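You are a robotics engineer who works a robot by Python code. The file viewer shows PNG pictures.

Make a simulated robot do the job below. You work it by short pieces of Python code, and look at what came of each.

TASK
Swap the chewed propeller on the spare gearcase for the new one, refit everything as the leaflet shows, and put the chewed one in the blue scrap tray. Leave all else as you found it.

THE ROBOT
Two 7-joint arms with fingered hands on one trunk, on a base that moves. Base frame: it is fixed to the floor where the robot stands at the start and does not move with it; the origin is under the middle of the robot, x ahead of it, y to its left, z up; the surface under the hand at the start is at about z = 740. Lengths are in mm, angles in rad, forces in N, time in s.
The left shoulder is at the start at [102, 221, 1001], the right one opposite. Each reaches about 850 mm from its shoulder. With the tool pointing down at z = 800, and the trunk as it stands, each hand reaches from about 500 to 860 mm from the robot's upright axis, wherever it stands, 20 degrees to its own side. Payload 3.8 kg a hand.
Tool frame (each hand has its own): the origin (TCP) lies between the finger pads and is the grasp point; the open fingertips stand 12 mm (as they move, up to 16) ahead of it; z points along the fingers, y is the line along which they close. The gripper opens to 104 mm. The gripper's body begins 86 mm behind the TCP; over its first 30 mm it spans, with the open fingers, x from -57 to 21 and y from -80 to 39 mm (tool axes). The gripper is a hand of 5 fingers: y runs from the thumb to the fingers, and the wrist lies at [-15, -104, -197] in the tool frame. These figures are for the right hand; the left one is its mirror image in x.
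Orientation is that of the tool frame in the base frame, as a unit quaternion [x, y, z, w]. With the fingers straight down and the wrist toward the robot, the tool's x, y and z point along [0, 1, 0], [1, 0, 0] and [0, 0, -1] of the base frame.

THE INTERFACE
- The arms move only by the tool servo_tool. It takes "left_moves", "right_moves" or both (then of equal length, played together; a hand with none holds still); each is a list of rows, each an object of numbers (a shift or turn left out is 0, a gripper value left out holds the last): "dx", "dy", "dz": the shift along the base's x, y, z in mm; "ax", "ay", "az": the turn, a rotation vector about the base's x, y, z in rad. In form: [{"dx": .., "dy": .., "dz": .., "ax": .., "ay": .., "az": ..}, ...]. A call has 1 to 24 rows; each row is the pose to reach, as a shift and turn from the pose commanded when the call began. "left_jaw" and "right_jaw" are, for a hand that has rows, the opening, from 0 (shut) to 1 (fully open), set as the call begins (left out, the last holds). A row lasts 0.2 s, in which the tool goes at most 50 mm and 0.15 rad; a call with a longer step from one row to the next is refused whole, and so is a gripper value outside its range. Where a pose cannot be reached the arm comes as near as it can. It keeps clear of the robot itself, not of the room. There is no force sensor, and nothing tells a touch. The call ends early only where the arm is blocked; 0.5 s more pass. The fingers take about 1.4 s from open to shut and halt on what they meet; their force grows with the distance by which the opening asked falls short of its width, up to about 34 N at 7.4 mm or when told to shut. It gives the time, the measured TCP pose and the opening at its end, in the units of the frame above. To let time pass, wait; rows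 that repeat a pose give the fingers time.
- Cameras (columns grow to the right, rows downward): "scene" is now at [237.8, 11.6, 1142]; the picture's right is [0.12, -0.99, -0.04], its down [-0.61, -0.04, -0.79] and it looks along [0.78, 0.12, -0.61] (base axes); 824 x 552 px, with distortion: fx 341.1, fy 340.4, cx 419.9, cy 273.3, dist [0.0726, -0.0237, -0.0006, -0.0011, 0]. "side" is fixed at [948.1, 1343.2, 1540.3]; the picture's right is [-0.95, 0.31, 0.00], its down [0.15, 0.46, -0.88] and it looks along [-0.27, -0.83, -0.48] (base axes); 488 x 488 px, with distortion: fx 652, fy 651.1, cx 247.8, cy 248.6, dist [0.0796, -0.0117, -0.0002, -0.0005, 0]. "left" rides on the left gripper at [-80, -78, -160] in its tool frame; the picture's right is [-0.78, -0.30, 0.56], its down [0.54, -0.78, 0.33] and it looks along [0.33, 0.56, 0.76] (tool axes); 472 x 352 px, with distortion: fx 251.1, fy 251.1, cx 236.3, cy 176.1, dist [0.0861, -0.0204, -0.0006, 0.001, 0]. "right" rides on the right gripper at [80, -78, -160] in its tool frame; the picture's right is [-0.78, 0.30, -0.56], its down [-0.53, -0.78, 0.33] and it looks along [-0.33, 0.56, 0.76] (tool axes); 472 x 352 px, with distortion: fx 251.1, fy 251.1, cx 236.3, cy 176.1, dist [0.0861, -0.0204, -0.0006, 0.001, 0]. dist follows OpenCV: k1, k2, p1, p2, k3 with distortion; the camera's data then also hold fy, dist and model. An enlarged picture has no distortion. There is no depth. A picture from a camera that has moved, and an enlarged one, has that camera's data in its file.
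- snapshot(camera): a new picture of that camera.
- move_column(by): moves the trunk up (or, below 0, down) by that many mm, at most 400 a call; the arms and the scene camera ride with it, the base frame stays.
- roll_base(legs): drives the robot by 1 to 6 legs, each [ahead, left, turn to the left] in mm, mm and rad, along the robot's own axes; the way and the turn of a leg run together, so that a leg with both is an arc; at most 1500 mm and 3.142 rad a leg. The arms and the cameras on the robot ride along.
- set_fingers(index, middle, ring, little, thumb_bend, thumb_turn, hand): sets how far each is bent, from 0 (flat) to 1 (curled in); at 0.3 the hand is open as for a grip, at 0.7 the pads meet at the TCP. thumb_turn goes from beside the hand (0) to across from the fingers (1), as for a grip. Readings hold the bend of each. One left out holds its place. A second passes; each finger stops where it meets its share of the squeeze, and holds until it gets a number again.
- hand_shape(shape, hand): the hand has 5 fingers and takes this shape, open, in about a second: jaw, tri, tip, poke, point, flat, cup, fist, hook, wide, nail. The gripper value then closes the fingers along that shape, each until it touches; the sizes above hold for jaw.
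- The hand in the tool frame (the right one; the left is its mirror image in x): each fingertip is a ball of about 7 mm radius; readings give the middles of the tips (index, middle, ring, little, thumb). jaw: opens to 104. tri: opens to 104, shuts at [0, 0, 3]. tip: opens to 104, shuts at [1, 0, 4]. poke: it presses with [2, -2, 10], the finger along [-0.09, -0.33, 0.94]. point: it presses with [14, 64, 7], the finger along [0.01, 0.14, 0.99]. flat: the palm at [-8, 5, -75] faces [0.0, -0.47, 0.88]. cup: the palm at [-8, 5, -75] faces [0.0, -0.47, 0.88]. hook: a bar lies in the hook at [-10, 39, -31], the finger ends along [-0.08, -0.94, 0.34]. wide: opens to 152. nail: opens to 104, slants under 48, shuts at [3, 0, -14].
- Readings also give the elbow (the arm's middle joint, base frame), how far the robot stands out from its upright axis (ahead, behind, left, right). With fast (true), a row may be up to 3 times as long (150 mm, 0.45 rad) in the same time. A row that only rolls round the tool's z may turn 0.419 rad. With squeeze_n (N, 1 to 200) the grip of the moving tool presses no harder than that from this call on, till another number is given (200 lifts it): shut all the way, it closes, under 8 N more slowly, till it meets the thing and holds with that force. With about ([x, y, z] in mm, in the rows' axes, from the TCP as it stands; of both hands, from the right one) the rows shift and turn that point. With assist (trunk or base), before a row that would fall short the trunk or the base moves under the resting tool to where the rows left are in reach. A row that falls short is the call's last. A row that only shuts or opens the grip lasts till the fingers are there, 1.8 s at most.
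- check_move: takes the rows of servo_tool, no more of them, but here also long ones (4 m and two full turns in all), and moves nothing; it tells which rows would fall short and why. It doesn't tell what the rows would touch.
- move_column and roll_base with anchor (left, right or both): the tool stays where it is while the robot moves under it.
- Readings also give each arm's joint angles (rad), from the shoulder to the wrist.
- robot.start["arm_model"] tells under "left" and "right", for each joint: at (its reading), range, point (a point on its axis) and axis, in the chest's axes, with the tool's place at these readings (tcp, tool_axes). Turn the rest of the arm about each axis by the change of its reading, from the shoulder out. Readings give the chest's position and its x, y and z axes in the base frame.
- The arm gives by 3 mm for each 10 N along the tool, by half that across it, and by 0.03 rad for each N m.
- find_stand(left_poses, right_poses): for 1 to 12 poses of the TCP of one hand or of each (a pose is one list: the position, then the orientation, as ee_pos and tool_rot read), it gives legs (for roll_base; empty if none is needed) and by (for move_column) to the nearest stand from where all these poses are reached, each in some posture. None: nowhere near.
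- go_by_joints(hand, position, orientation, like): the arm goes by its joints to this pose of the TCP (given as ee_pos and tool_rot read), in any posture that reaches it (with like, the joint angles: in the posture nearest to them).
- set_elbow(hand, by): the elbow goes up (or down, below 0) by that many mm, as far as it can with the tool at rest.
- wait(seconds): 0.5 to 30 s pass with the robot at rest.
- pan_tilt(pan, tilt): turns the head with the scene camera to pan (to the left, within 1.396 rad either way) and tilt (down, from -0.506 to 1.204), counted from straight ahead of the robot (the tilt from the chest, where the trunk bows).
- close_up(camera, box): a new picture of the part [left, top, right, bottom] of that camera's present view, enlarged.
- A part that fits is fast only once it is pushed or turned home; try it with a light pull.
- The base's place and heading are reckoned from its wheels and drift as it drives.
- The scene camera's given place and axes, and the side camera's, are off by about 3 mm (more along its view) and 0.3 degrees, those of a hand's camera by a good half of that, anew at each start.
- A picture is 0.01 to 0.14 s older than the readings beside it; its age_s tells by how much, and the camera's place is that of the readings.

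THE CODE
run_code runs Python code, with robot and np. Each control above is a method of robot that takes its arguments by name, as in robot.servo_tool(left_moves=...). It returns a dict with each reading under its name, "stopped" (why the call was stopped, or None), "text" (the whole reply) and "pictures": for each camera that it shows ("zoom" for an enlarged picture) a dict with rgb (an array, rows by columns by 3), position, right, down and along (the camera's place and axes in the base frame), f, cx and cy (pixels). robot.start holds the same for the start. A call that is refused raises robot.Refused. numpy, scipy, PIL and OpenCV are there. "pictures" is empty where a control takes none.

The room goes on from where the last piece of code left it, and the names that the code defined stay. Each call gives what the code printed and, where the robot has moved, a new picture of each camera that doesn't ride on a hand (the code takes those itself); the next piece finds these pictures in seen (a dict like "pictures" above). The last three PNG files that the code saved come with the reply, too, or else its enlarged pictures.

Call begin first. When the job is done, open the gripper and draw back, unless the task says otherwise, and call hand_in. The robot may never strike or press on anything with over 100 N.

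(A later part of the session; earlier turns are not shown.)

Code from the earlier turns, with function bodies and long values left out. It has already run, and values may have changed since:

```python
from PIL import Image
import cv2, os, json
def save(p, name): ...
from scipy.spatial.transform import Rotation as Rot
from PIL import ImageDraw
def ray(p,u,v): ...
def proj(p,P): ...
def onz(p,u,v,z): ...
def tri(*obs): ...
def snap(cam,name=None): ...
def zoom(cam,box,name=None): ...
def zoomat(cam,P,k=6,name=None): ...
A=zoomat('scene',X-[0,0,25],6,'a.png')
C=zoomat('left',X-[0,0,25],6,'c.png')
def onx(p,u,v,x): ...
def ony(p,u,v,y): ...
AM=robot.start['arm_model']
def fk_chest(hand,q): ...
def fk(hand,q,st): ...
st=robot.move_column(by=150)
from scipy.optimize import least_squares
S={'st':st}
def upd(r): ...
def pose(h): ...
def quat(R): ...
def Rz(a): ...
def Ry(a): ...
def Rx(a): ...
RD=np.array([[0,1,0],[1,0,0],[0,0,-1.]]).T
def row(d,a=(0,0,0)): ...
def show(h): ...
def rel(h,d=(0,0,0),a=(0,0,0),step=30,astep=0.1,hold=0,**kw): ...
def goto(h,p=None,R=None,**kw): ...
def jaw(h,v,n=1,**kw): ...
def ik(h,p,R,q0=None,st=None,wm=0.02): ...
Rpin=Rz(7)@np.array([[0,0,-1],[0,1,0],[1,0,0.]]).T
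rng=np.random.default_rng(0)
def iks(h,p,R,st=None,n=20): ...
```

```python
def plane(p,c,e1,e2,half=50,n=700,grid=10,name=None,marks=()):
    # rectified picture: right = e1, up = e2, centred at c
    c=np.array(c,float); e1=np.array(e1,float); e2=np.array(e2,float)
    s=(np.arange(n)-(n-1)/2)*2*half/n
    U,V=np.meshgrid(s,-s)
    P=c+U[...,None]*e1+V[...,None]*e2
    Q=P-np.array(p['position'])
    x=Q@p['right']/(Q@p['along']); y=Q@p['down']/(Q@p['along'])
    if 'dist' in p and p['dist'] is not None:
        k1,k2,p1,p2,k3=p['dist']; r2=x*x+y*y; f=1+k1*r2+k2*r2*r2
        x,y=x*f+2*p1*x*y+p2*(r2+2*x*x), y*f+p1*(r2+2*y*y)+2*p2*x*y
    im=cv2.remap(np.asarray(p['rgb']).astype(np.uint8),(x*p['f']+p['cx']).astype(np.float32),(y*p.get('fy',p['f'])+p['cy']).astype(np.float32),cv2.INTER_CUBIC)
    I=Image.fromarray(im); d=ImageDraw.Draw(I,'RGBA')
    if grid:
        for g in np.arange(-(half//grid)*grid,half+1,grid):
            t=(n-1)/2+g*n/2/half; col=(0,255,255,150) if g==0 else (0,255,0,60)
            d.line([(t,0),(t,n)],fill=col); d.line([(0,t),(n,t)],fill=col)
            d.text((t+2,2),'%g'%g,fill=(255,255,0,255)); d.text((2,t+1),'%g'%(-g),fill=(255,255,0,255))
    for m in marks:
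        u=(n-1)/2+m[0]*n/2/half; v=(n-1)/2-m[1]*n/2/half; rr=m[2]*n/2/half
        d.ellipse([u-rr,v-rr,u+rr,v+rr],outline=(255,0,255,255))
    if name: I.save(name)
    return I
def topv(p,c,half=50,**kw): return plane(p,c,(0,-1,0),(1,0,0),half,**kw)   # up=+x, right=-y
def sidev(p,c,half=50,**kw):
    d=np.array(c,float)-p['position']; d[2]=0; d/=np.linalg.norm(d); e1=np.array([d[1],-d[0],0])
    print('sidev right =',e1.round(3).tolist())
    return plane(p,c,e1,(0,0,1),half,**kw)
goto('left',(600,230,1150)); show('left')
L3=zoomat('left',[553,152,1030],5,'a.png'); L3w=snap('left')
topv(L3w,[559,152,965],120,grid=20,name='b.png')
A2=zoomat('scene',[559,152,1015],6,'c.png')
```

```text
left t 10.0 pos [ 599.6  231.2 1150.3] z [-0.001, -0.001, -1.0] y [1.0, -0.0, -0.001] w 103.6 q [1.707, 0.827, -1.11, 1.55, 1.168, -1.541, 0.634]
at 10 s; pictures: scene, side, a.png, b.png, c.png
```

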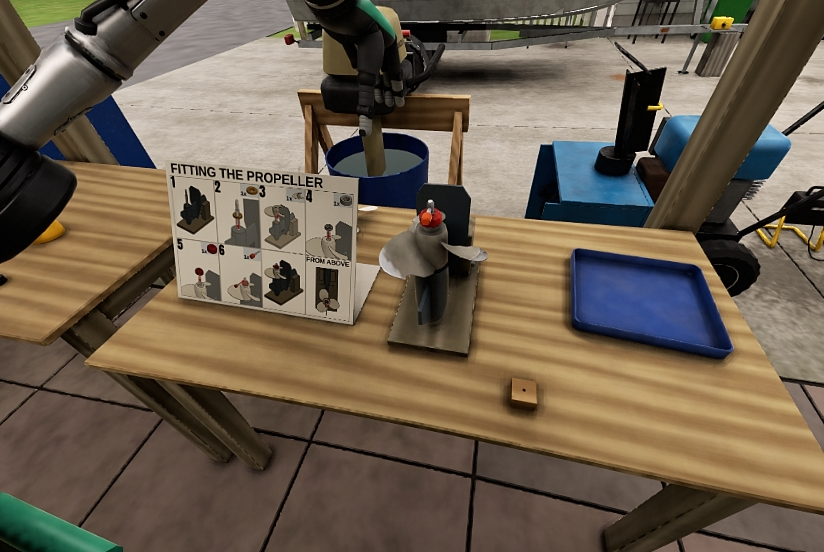

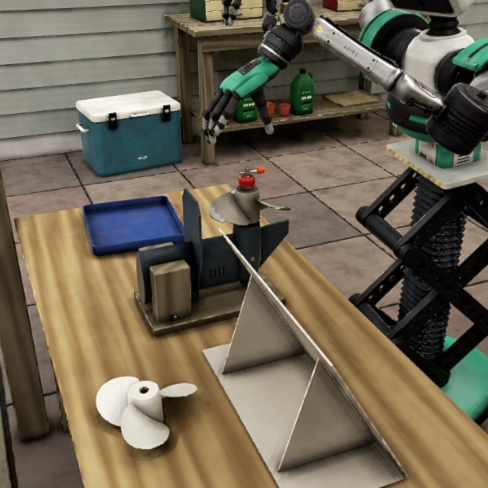

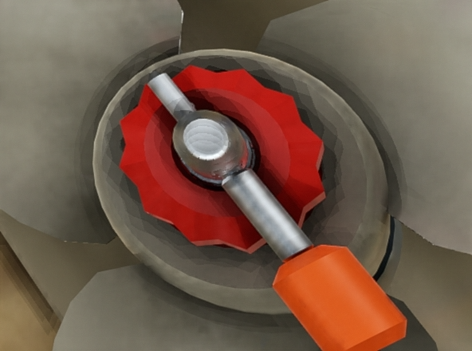

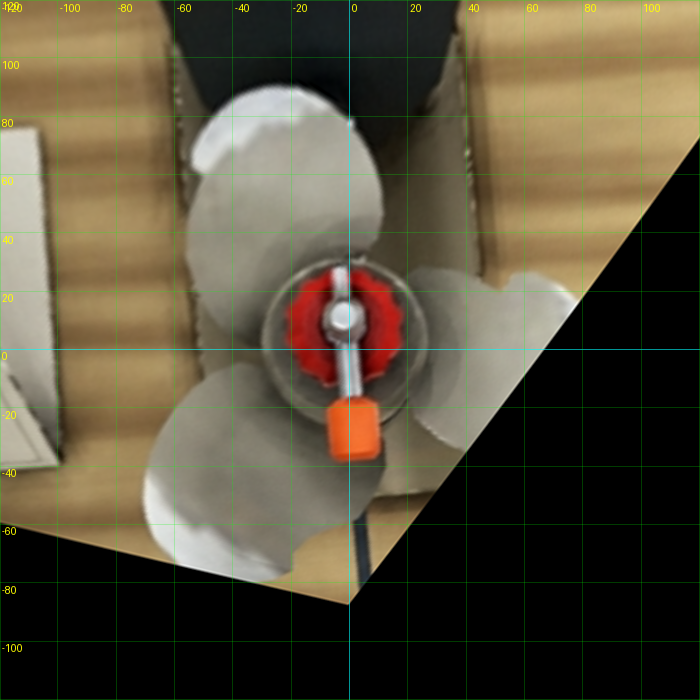

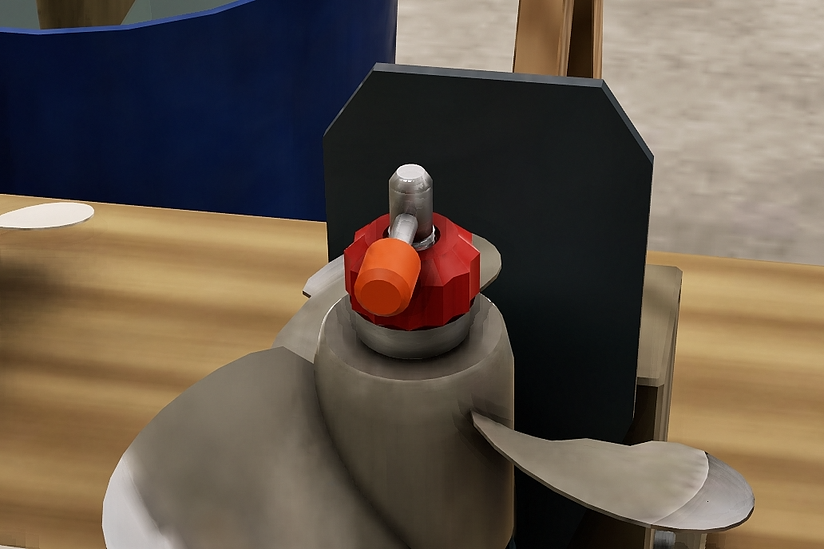

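```python
print(tri((A2,411,172),(L3,203,138)), tri((A2,411,172),(L3,203,138),(C,198,137),(A,394,97)))
Rpin=Rz(6)@np.array([[0,0,-1],[0,1,0],[1,0,0.]]).T
p1=np.array([480,-120,1120.])
q,e1,e2,m=ik('right',p1,Rpin,[0.89,0.32,-1.2,1.91,-0.32,-0.62,-0.46]); print(q,e1,e2,m)
r=upd(robot.go_by_joints(hand='right',position=p1.tolist(),orientation=quat(Rpin),like=q.tolist())); show('right'); show('left')
r=upd(robot.hand_shape(shape='tri',hand='right')); print(r['right_fingertips'],r['right_bend'])
for v in (0.5,0.3,0.15):
    r=jaw('right',v); print(v,r['right_grip_width'],r['right_fingertips'],r['right_bend'])
r=jaw('right',0.3)
snap('right','a.png')
```

```text
(array([ 559.51,  152.65, 1044.12]), array([1.09, 1.09])) (array([ 559.18,  152.19, 1044.49]), array([0.74, 1.5 , 0.81, 0.36]))
[ 0.48  1.36 -0.51  2.49  0.08 -0.26 -0.3 ] 0.030933978515535757 0.00010957149857632341 0.02674554018531028
right t 13.4 pos [ 479.4 -119.4 1120.5] z [0.995, 0.103, -0.007] y [-0.103, 0.995, -0.001] w 103.6 q [0.522, 1.381, -0.522, 2.496, 0.101, -0.267, -0.298]
left t 13.4 pos [ 599.6  230.7 1150.4] z [-0.001, -0.001, -1.0] y [1.0, -0.0, -0.001] w 103.6 q [1.747, 0.833, -1.143, 1.546, 1.192, -1.536, 0.639]
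[[7.8, 57.8, 2.8], [-9.2, 59.3, 4.2], [-25.6, -8.5, -50.5], [-37.0, -8.7, -56.0], [-0.1, -59.5, 2.0]] [0.31, 0.3, 0.92, 0.92, 0.3, 0.97]
0.5 52.3 [[8.7, 33.4, 4.3], [-8.1, 33.1, 3.6], [-24.4, -7.2, -55.6], [-36.0, -7.4, -62.8], [-0.1, -34.5, 2.6]] [0.5, 0.5, 0.95, 0.96, 0.5, 1.0]
0.3 32.6 [[8.3, 22.7, 4.2], [-7.8, 23.5, 4.2], [-24.4, -7.2, -55.6], [-36.0, -7.4, -62.8], [-0.7, -24.1, 4.1]] [0.58, 0.58, 0.95, 0.96, 0.57, 1.0]
0.15 16.7 [[7.9, 13.3, 4.1], [-9.3, 13.9, 2.8], [-24.2, -6.6, -57.3], [-35.7, -7.9, -62.3], [-0.6, -14.2, 1.3]] [0.65, 0.65, 0.96, 0.97, 0.63, 1.0]
at 19 s; pictures: scene, side, a.png
```

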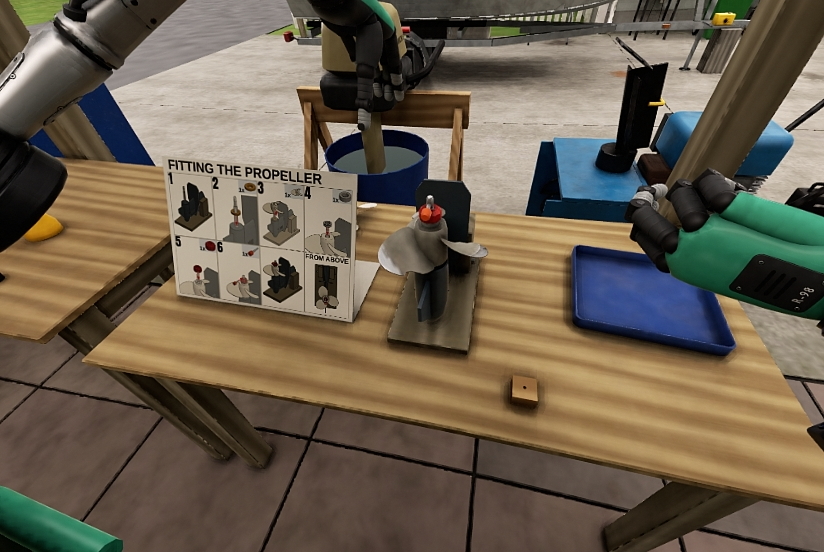

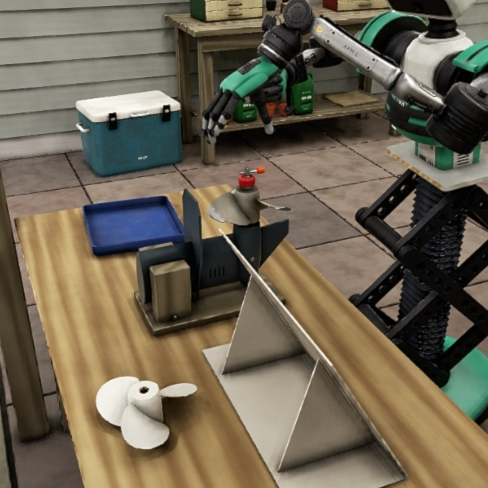

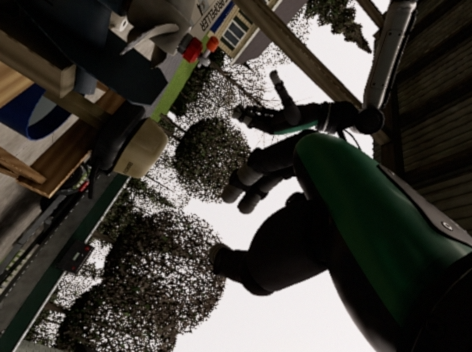

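```python
goto('right',(480,-20,1090)); show('right')
R1=zoomat('right',[552,152,1015],5,'a.png')
sidev(R1,[559.3,152.3,1010],45,grid=5,name='b.png')
R1b=zoomat('right',[559,152,975],2.2)
sidev(R1b,[559.3,152.3,970],110,grid=10,name='c.png')
print(R1['position'])
```

```text
right t 20.3 pos [ 481.   -18.9 1089.4] z [0.995, 0.1, -0.006] y [-0.1, 0.995, -0.001] w 31.1 q [0.716, 0.904, -0.869, 2.442, 0.04, -0.593, -0.586]
sidev right = [0.757, -0.654, 0.0]
sidev right = [0.757, -0.654, 0.0]
[ 329.2 -114.  1010.2]
at 20 s; pictures: scene, side, a.png, b.png, c.png
```

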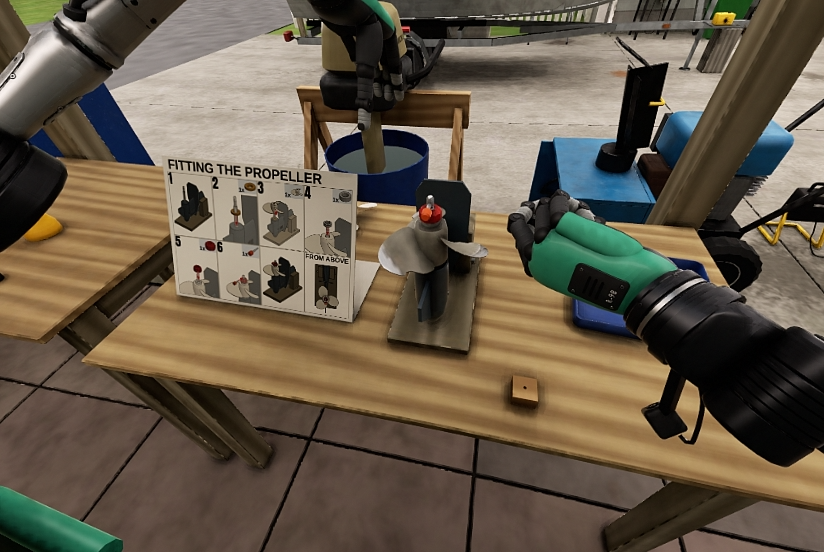

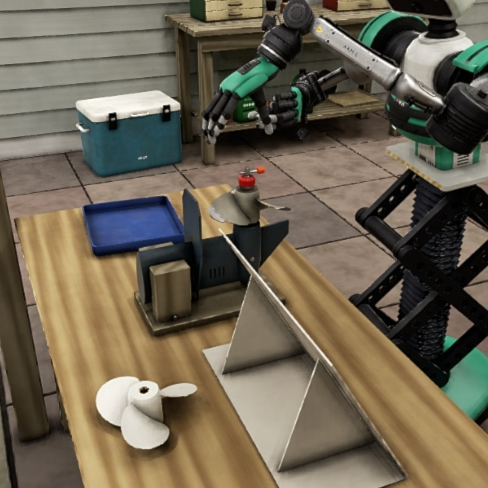

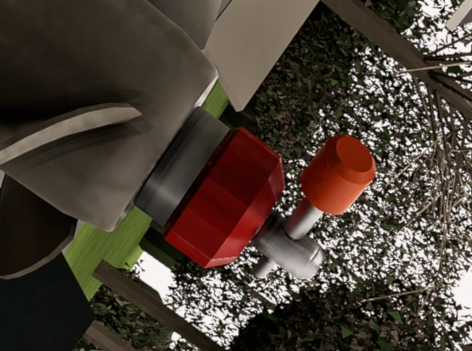

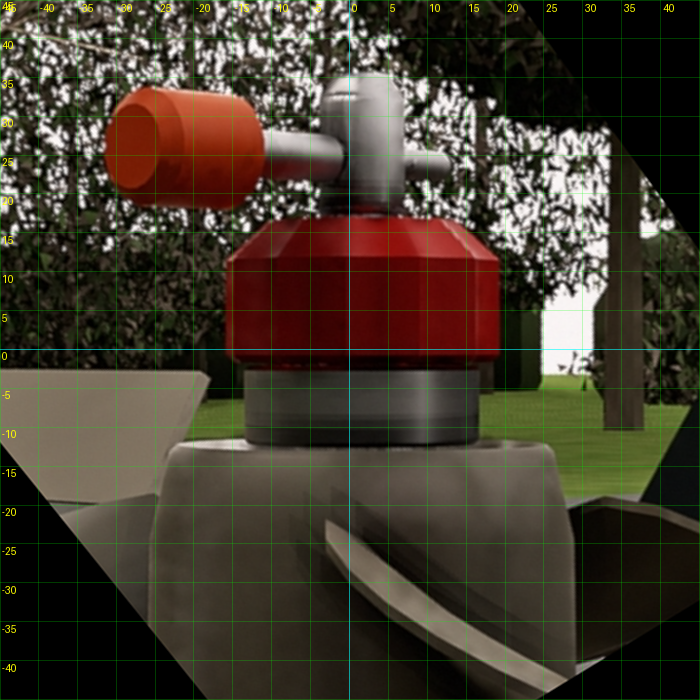

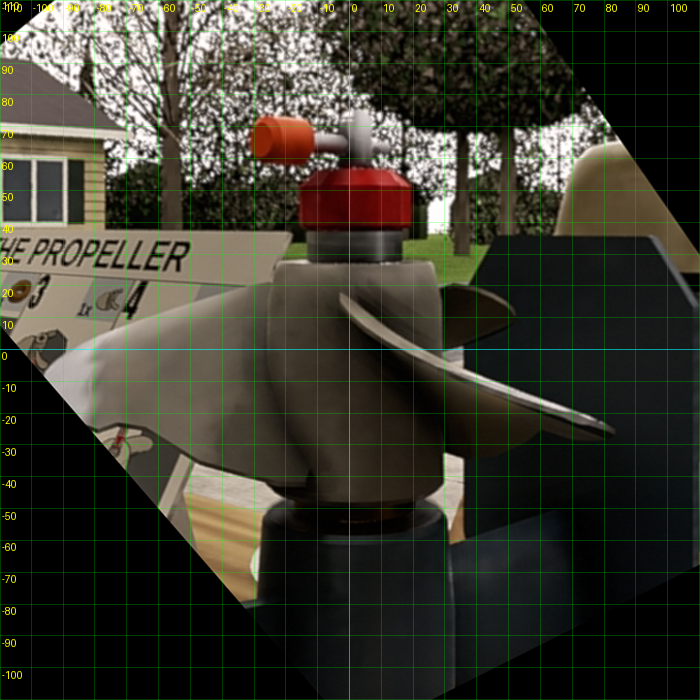

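```python
SH=np.array([559.8,152.0])
topv(L3,[*SH,1034.5],45,grid=5,name='a.png')
u=Rpin[:,2]
Ppin=np.array([*SH,1034.5])-35.5*u
goto('right',Ppin-45*u+[0,-60,20],Rpin); goto('right',Ppin-45*u,Rpin); goto('right',Ppin-45*u,Rpin); show('right'); print(Ppin-45*u)
goto('left',(540,215,1150)); show('left')
L4=zoomat('left',Ppin-15*u,3)
topv(L4,[*(Ppin-15*u)],70,grid=5,name='b.png')
R2=zoomat('right',Ppin-10*u,3,'c.png')
```

```text
right t 23.7 pos [ 479.6  142.5 1033.7] z [0.995, 0.105, 0.0] y [-0.105, 0.995, 0.0] w 31.1 q [0.686, 0.286, -1.115, 2.073, -0.333, -0.723, -0.668]
[ 479.74  143.59 1034.5 ]
left t 24.9 pos [ 540.1  213.7 1149.1] z [-0.001, -0.001, -1.0] y [1.0, -0.0, -0.001] w 103.6 q [1.721, 0.942, -1.098, 1.815, 1.227, -1.613, 0.784]
at 25 s; pictures: scene, side, a.png, b.png, c.png
```

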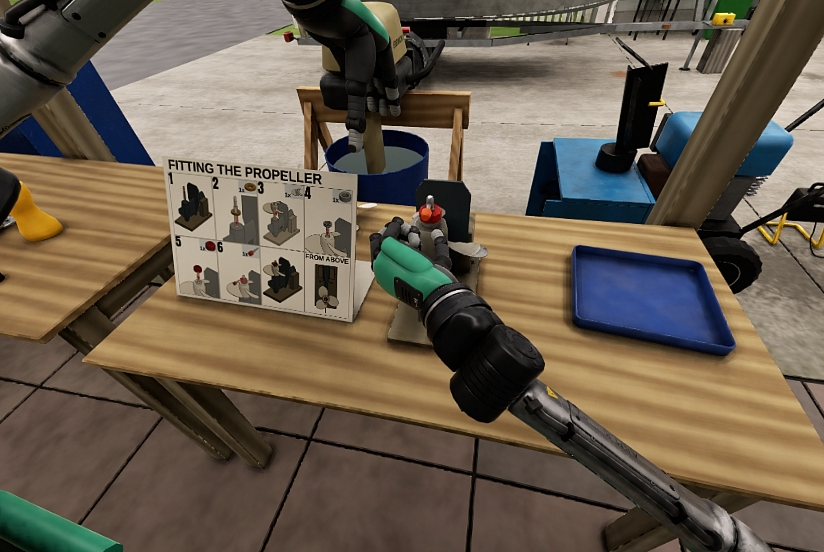

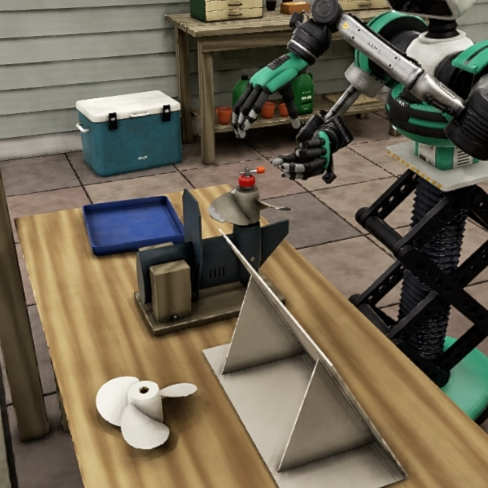

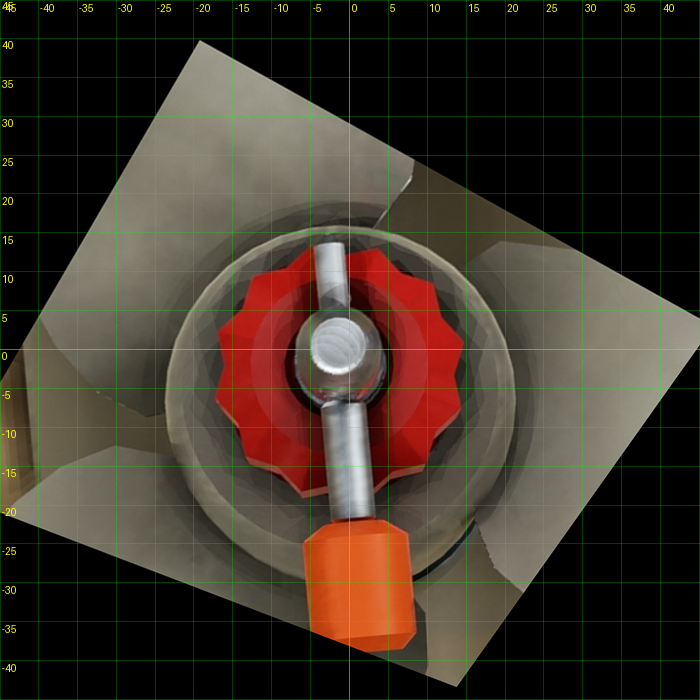

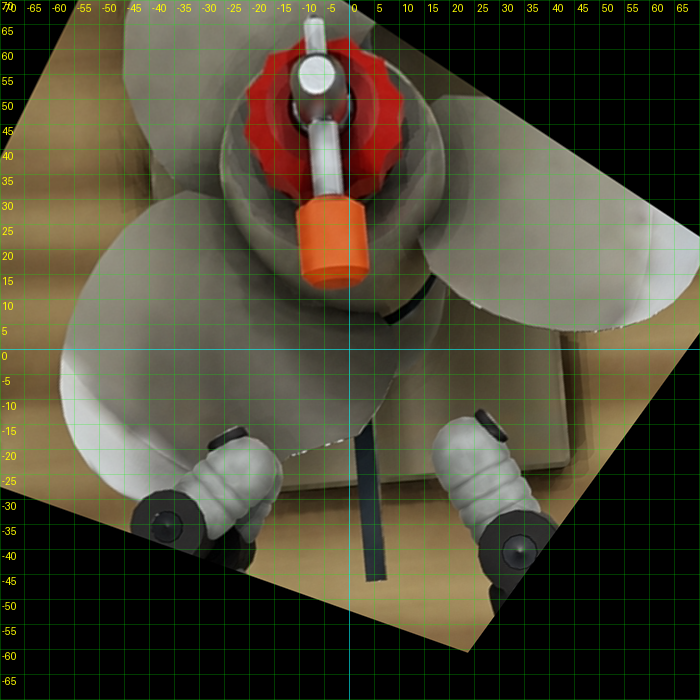

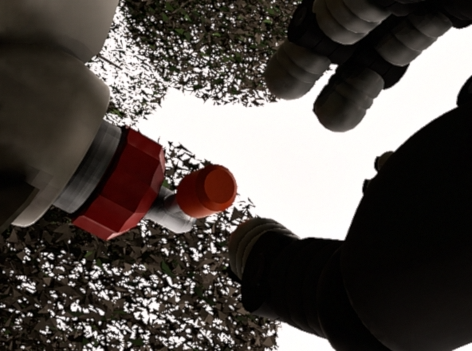

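```python
CMD={}
def sync(h):
    p,R=pose(h); CMD[h]=[p,R]
sync('left'); sync('right')
_rel=rel
def rel(h,d=(0,0,0),a=(0,0,0),**kw):
    r=_rel(h,d,a,**kw)
    if r.get('stopped'): sync(h); print(r['text'][:300])
    else: CMD[h]=[CMD[h][0]+np.array(d,float),Rot.from_rotvec(np.array(a,float)).as_matrix()@CMD[h][1]]
    return r
def goto(h,p=None,R=None,**kw):
    p0,R0=CMD[h]
    d=np.zeros(3) if p is None else np.array(p,float)-p0
    a=np.zeros(3) if R is None else Rot.from_matrix(R@R0.T).as_rotvec()
    return rel(h,d,a,**kw)
def show(h):
    r=S['st']; p,R=pose(h); print(h,'t',r['t'],'pos',p,'err',(p-CMD[h][0]),'aerr(deg)',np.degrees(Rot.from_matrix(R@CMD[h][1].T).as_rotvec()),'w',r[h+'_grip_width'],'q',np.round(r[h+'_joint angles'],2))
def tips(h):
    p,R=pose(h); return np.array(S['st'][h+'_fingertips'])@R.T+p
CMD['right'][0]=np.array([479.7,143.0,1034.1])
Rpin=Rz(4.8)@np.array([[0,0,-1],[0,1,0],[1,0,0.]]).T; u=Rpin[:,2]
Ppin=np.array([528.6,148.0,1034.5])-3.5*u-0.9*Rpin[:,1]
goto('right',Ppin-20*u,Rpin,step=10); show('right')
goto('right',Ppin,Rpin,step=8); show('right')
goto('left',(560,215,1150)); show('left')
L5=zoomat('left',Ppin+5*u,4)
topv(L5,Ppin,45,grid=5,name='a.png')
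R3=zoomat('right',Ppin+10*u,3,'b.png')
zoomat('side',Ppin,8,'c.png'); print(tips('right'))
```

```text
right t 25.8 pos [ 506.8  146.5 1034.4] err [ 1.54  1.36 -0.1 ] aerr(deg) [-0.08 -0.08 -0.02] w 31.1 q [ 0.72  0.26 -1.09  1.99 -0.32 -0.69 -0.66]
right t 26.9 pos [ 526.2  147.2 1032.6] err [ 1.01  0.39 -1.9 ] aerr(deg) [ 0.   -0.08  0.06] w 31.1 q [ 0.76  0.24 -1.08  1.92 -0.29 -0.65 -0.66]
left t 27.6 pos [ 560.3  216.  1150.5] err [0.3 1.  0.5] aerr(deg) [ 0.    0.16 -0.  ] w 103.6 q [ 1.73  0.89 -1.1   1.73  1.21 -1.6   0.74]
[[ 528.81  170.37 1023.67]
 [ 528.75  169.59 1041.37]
 [ 472.9   136.18 1057.64]
 [ 465.22  134.23 1068.93]
 [ 531.12  123.81 1032.64]]
at 28 s; pictures: scene, side, a.png, b.png, c.png
```

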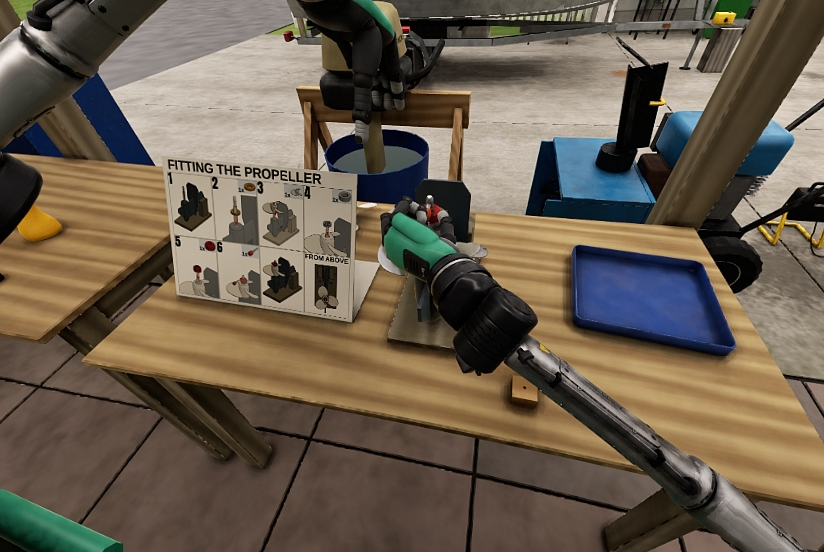

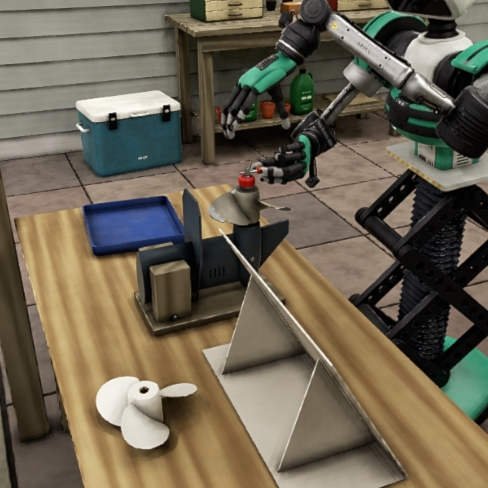

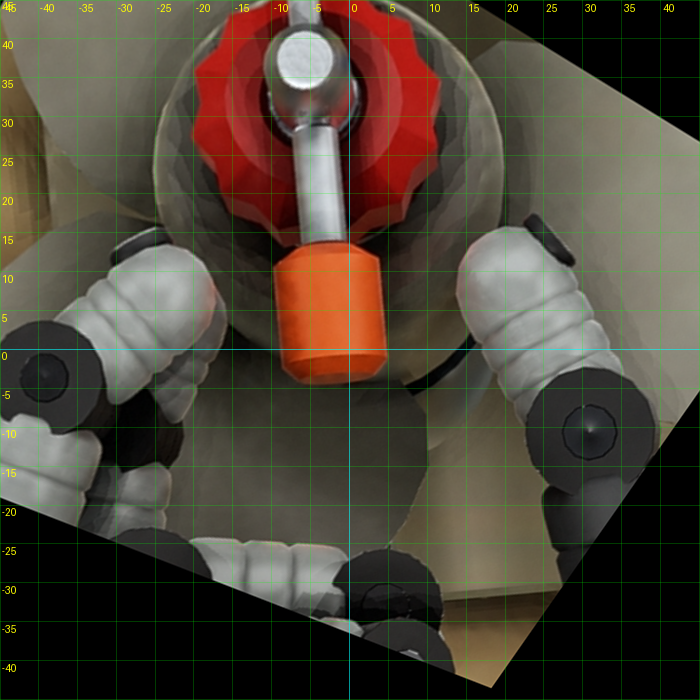

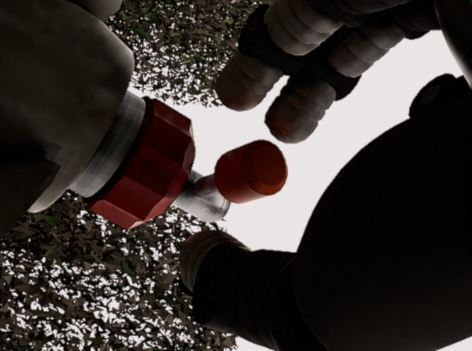

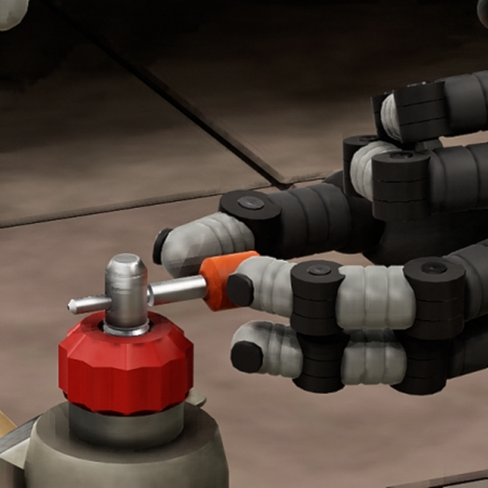

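```python
rel('right',-1.7*u); show('right')
r=jaw('right',0.0,n=1,squeeze_n=7); show('right'); print(r['right_fingertips'])
r=jaw('right',0.0,n=3,squeeze_n=20); show('right'); print(r['right_fingertips'])
PIN_IN=[CMD['right'][0].copy(),CMD['right'][1].copy()]
L6=zoomat('left',Ppin+10*u,4)
topv(L6,Ppin+10*u,45,grid=5,name='a.png')
R4=zoomat('right',Ppin+10*u,3,'b.png')
B4=zoomat('side',Ppin+20*u,8,'c.png')
```

```text
right t 28.3 pos [ 527.   146.2 1035.1] err [ 3.51 -0.47  0.6 ] aerr(deg) [-0.08 -0.08  0.14] w 31.1 q [ 0.76  0.25 -1.08  1.93 -0.28 -0.65 -0.66]
right t 30.2 pos [ 525.7  147.3 1034.8] err [2.21 0.63 0.3 ] aerr(deg) [-0.08 -0.08  0.14] w 7.3 q [ 0.76  0.25 -1.08  1.93 -0.28 -0.65 -0.66]
[[8.7, 9.0, 4.2], [-7.7, 8.5, 3.8], [-25.6, -7.5, -61.1], [-35.6, -7.1, -66.9], [-0.3, -12.2, 3.1]]
right t 31.6 pos [ 525.4  147.4 1034.6] err [1.91 0.73 0.1 ] aerr(deg) [-0.08  0.08  0.14] w 4.5 q [ 0.76  0.25 -1.08  1.93 -0.28 -0.65 -0.66]
[[8.3, 8.8, 4.2], [-9.6, 8.6, 4.6], [-24.8, -4.6, -64.6], [-36.8, -4.8, -69.9], [-0.2, -11.5, 3.6]]
at 32 s; pictures: scene, side, a.png, b.png, c.png
```

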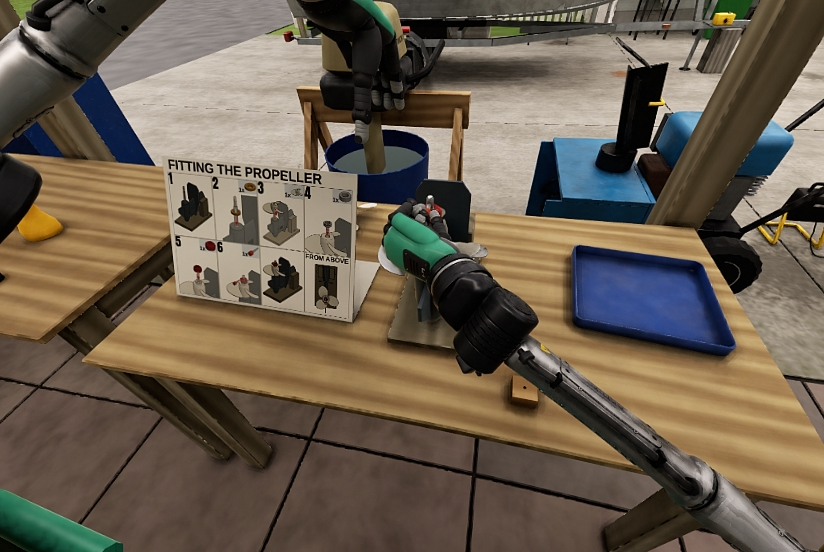

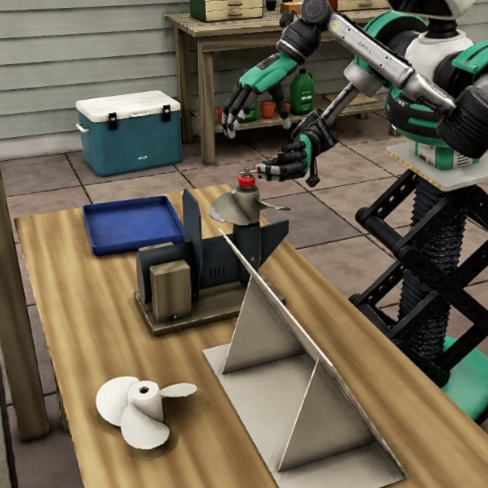

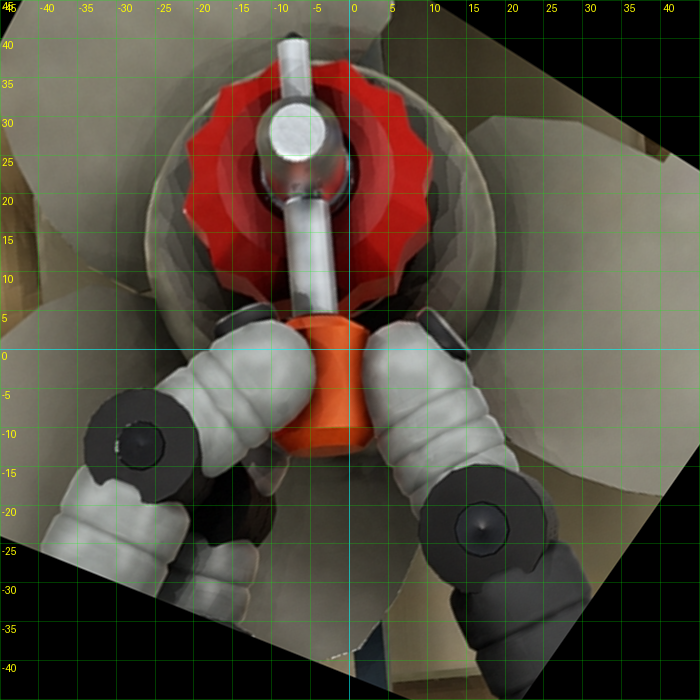

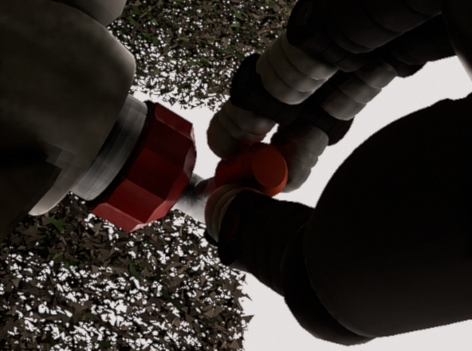

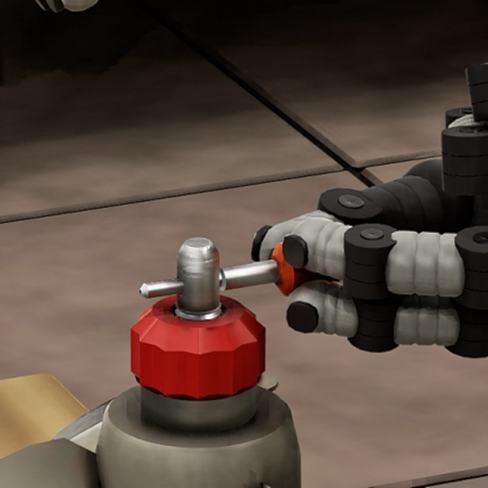

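```python
rel('right',-8*u,step=2); show('right'); print(S['st']['right_fingertips'])
L7=zoomat('left',Ppin+10*u,4)
topv(L7,Ppin+10*u,45,grid=5,name='a.png')
B5=zoomat('side',Ppin+20*u,8,'c.png')
```

```text
right t 32.8 pos [ 519.6  146.1 1034.9] err [4.08 0.1  0.4 ] aerr(deg) [-0.    0.08 -0.1 ] w 3.9 q [ 0.75  0.26 -1.09  1.94 -0.3  -0.66 -0.65]
[[8.3, 8.8, 4.2], [-9.6, 8.6, 4.6], [-24.8, -4.6, -64.6], [-36.8, -4.8, -69.9], [-0.2, -11.5, 3.6]]
at 33 s; pictures: scene, side, a.png, c.png
```

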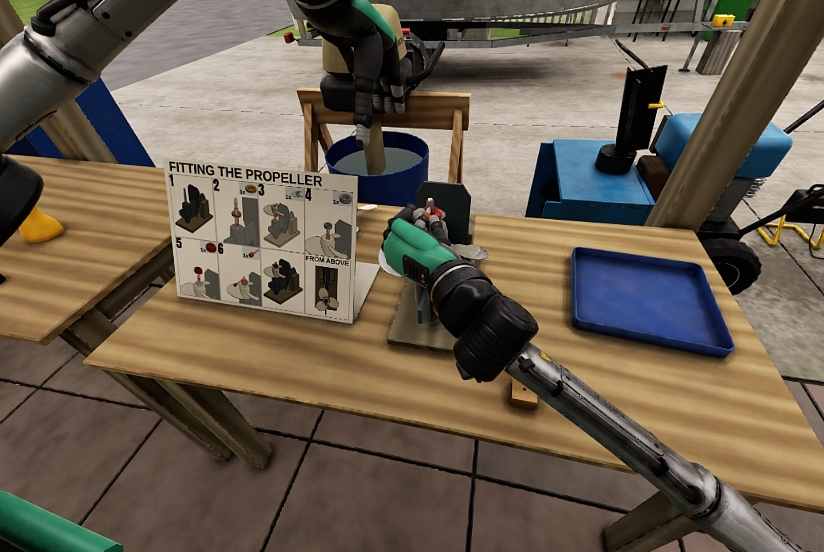

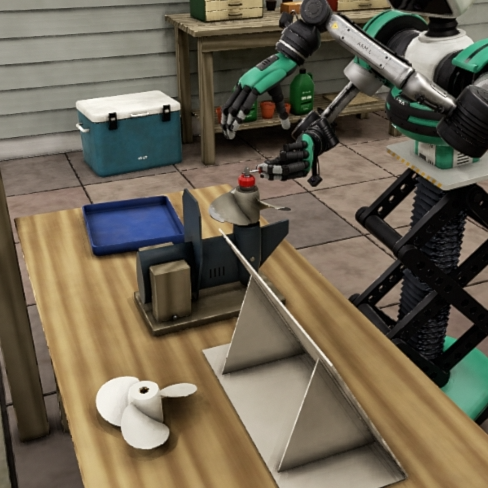

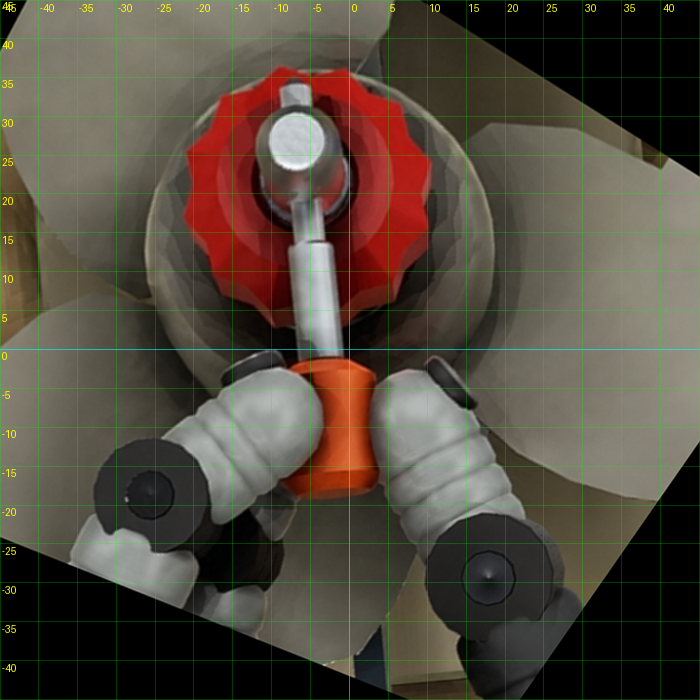

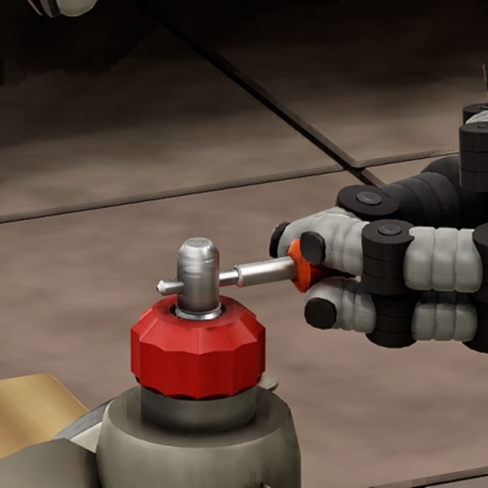

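```python
rel('right',-18*u,step=2.5); show('right'); print(S['st']['right_fingertips'])
PIN_OUT=[CMD['right'][0].copy(),CMD['right'][1].copy(),S['st']]
L8=zoomat('left',Ppin+5*u,4)
topv(L8,Ppin+5*u,45,grid=5,name='a.png')
R8=zoomat('right',Ppin+10*u,4,'b.png')
B8=zoomat('side',Ppin+20*u,8,'c.png')
print(S['st']['chest position'],S['st']['trunk travel left (down, up)'],S['st']['robot x, y, heading'])
```

```text
right t 34.7 pos [ 498.5  144.9 1033.4] err [ 0.92  0.41 -1.1 ] aerr(deg) [0.   0.   0.23] w 3.9 q [ 0.71  0.27 -1.1   2.01 -0.34 -0.7  -0.65]
[[10.5, 8.0, 3.8], [-9.6, 8.6, 4.6], [-24.9, -4.4, -64.8], [-36.8, -4.8, -69.9], [0.0, -10.5, 2.6]]
[3.6, 0.5, 1178.4] [-250.0, 206.0] [-2.2, 0.5, 0.0]
at 35 s; pictures: scene, side, a.png, b.png, c.png
```

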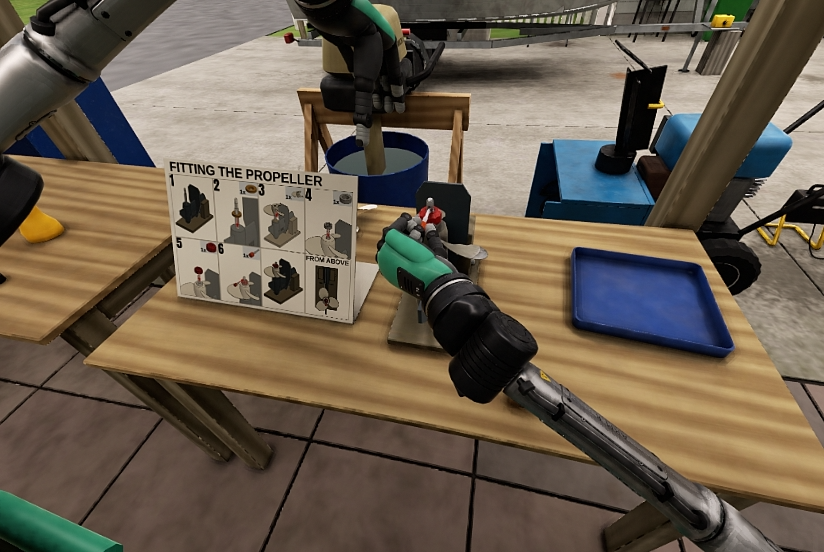

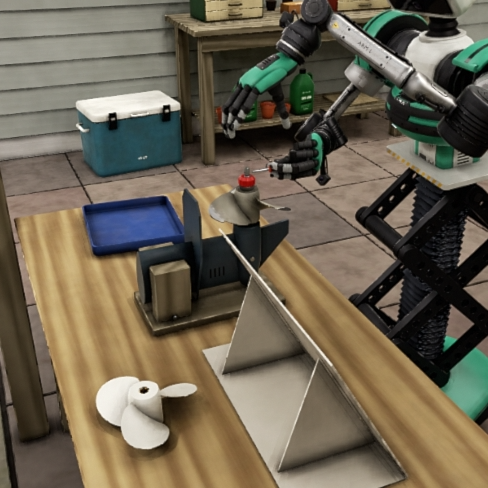

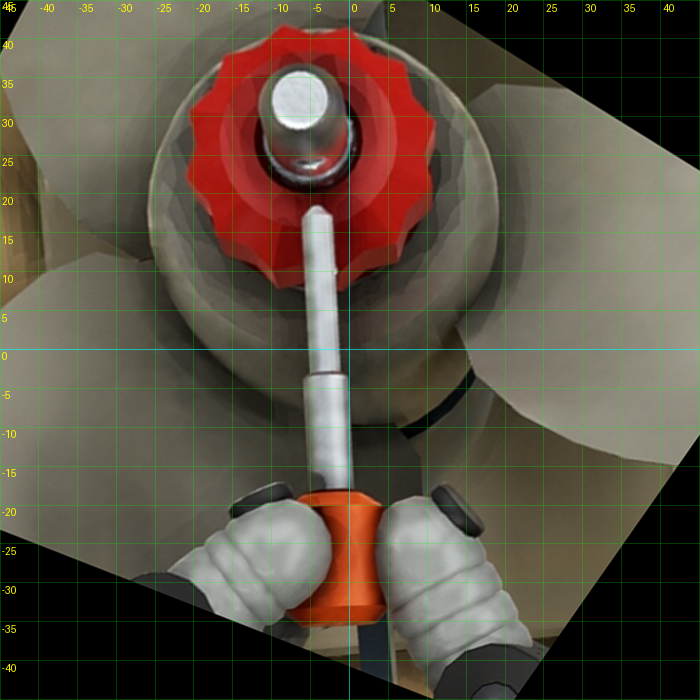

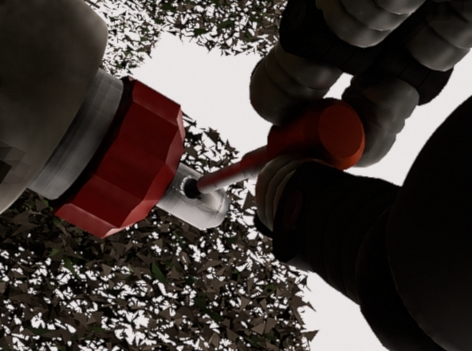

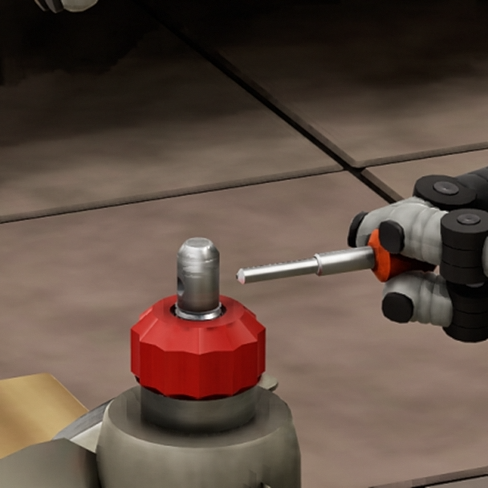

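```python
rel('right',-15*u,step=10)
goto('right',(470,-30,1095),step=20); show('right')
RP0=zoomat('right',CMD['right'][0]+15*u,3,'a.png')
r=upd(robot.hand_shape(shape='tri',hand='left'))
r=jaw('left',0.55); print(r['left_fingertips'],r['left_grip_width'])
goto('left',(559,151,1085),Rz(-90)@RD); show('left')
R9=zoomat('right',[559,151,1040],3)
sidev(R9,[559,151,1040],70,grid=10,name='b.png')
zoomat('left',[559,151,1030],3,'c.png')
```

```text
right t 38.2 pos [ 471.4  -30.5 1094.4] err [ 1.4 -0.5 -0.6] aerr(deg) [0.   0.   0.23] w 4.5 q [ 0.66  0.94 -0.83  2.48  0.03 -0.6  -0.58]
[[-8.9, 35.2, 4.4], [9.4, 36.0, 4.0], [24.6, -7.1, -55.0], [36.1, -8.4, -62.8], [0.3, -36.0, 2.7]] 56.7
left t 44.3 pos [ 560.4  150.8 1086.5] err [ 1.4 -0.2  1.5] aerr(deg) [-0.34 -0.11  0.  ] w 56.9 q [ 1.57  0.63 -1.01  1.21  1.85 -1.63 -0.94]
sidev right = [0.75, -0.661, 0.0]
at 44 s; pictures: scene, side, a.png, b.png, c.png
```

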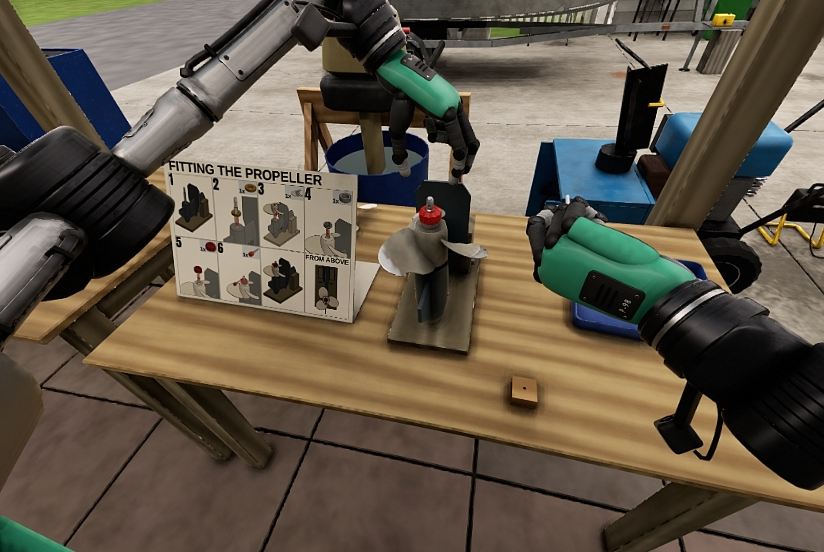

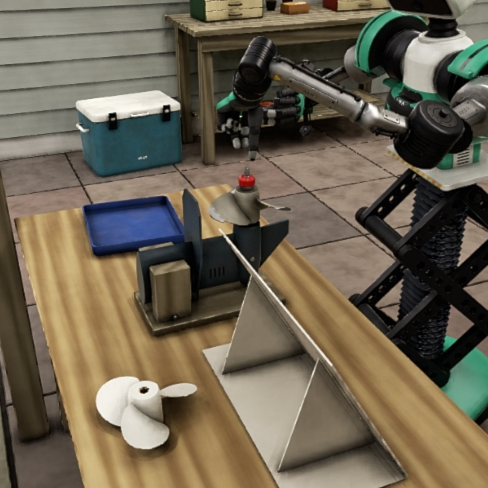

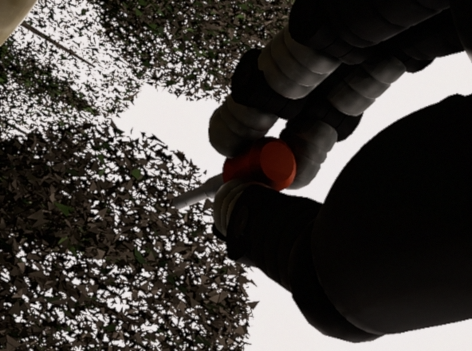

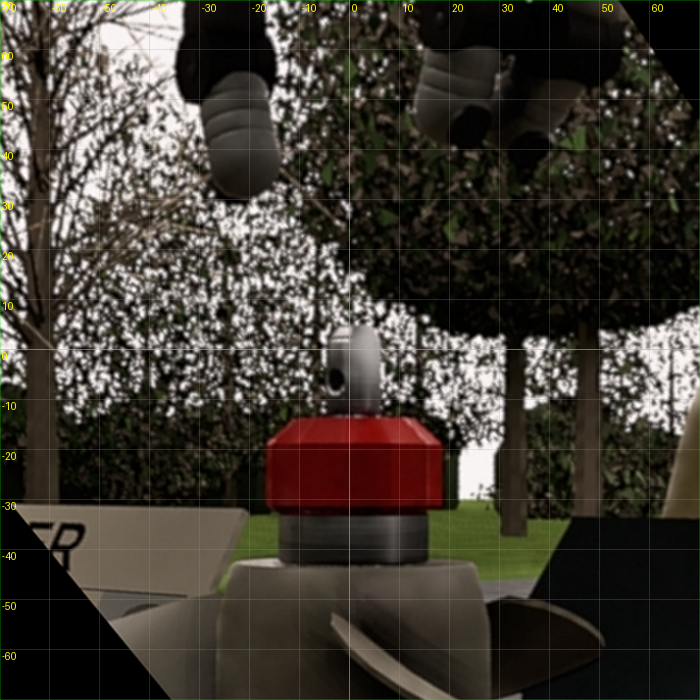

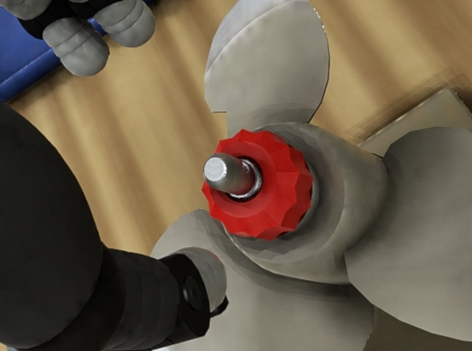

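```python
cal=[]
ims=[]
for a in (-110,-50,10,70):
    goto('left',(559,151,1062),Rz(a)@RD,astep=0.12); show('left')
    z=zoomat('left',[559,151,1044.8],6)
    cal.append((a,z,pose('left'),S['st']))
    ims.append(topv(z,[559,151,1044.8],12,n=400,grid=2))
def sheet(ims,name,cols=2):
    w,h=ims[0].size; rows=(len(ims)+cols-1)//cols
    I=Image.new('RGB',(w*cols,h*rows))
    for i,m in enumerate(ims): I.paste(m,((i%cols)*w,(i//cols)*h))
    I.save(name)
sheet(ims,'a.png')
for a,z,ps,st_ in cal: print(a,ps[0],fk('left',st_['left_joint angles'],st_)[0])
```

```text
left t 45.4 pos [ 558.8  152.6 1062.6] err [-0.2  1.6  0.6] aerr(deg) [-0.09  0.13  0.08] w 56.9 q [ 1.57  0.5  -1.02  1.    1.87 -1.82 -1.31]
left t 47.8 pos [ 560.9  153.6 1063.9] err [1.9 2.6 1.9] aerr(deg) [-0.15  0.07  0.13] w 56.9 q [ 1.49  0.85 -1.06  1.63  1.55 -1.3  -0.14]
left t 50.1 pos [ 559.6  151.1 1063.9] err [0.6 0.1 1.9] aerr(deg) [-0.22 -0.26  0.39] w 56.9 q [ 1.59  0.77 -1.21  1.83  0.98 -1.62  1.12]
left t 53.1 pos [ 559.1  151.7 1061.7] err [ 0.1  0.7 -0.3] aerr(deg) [ 0.21 -0.15 -0.04] w 56.9 q [ 1.91  0.45 -1.63  1.46  1.22 -2.01  2.1 ]
-110 [ 558.8  152.6 1062.6] [ 558.82  150.28 1062.15]
-50 [ 560.9  153.6 1063.9] [ 559.85  152.   1063.41]
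10 [ 559.6  151.1 1063.9] [ 558.74  150.91 1063.49]
70 [ 559.1  151.7 1061.7] [ 558.72  150.84 1061.52]
at 53 s; pictures: scene, side, a.png
```

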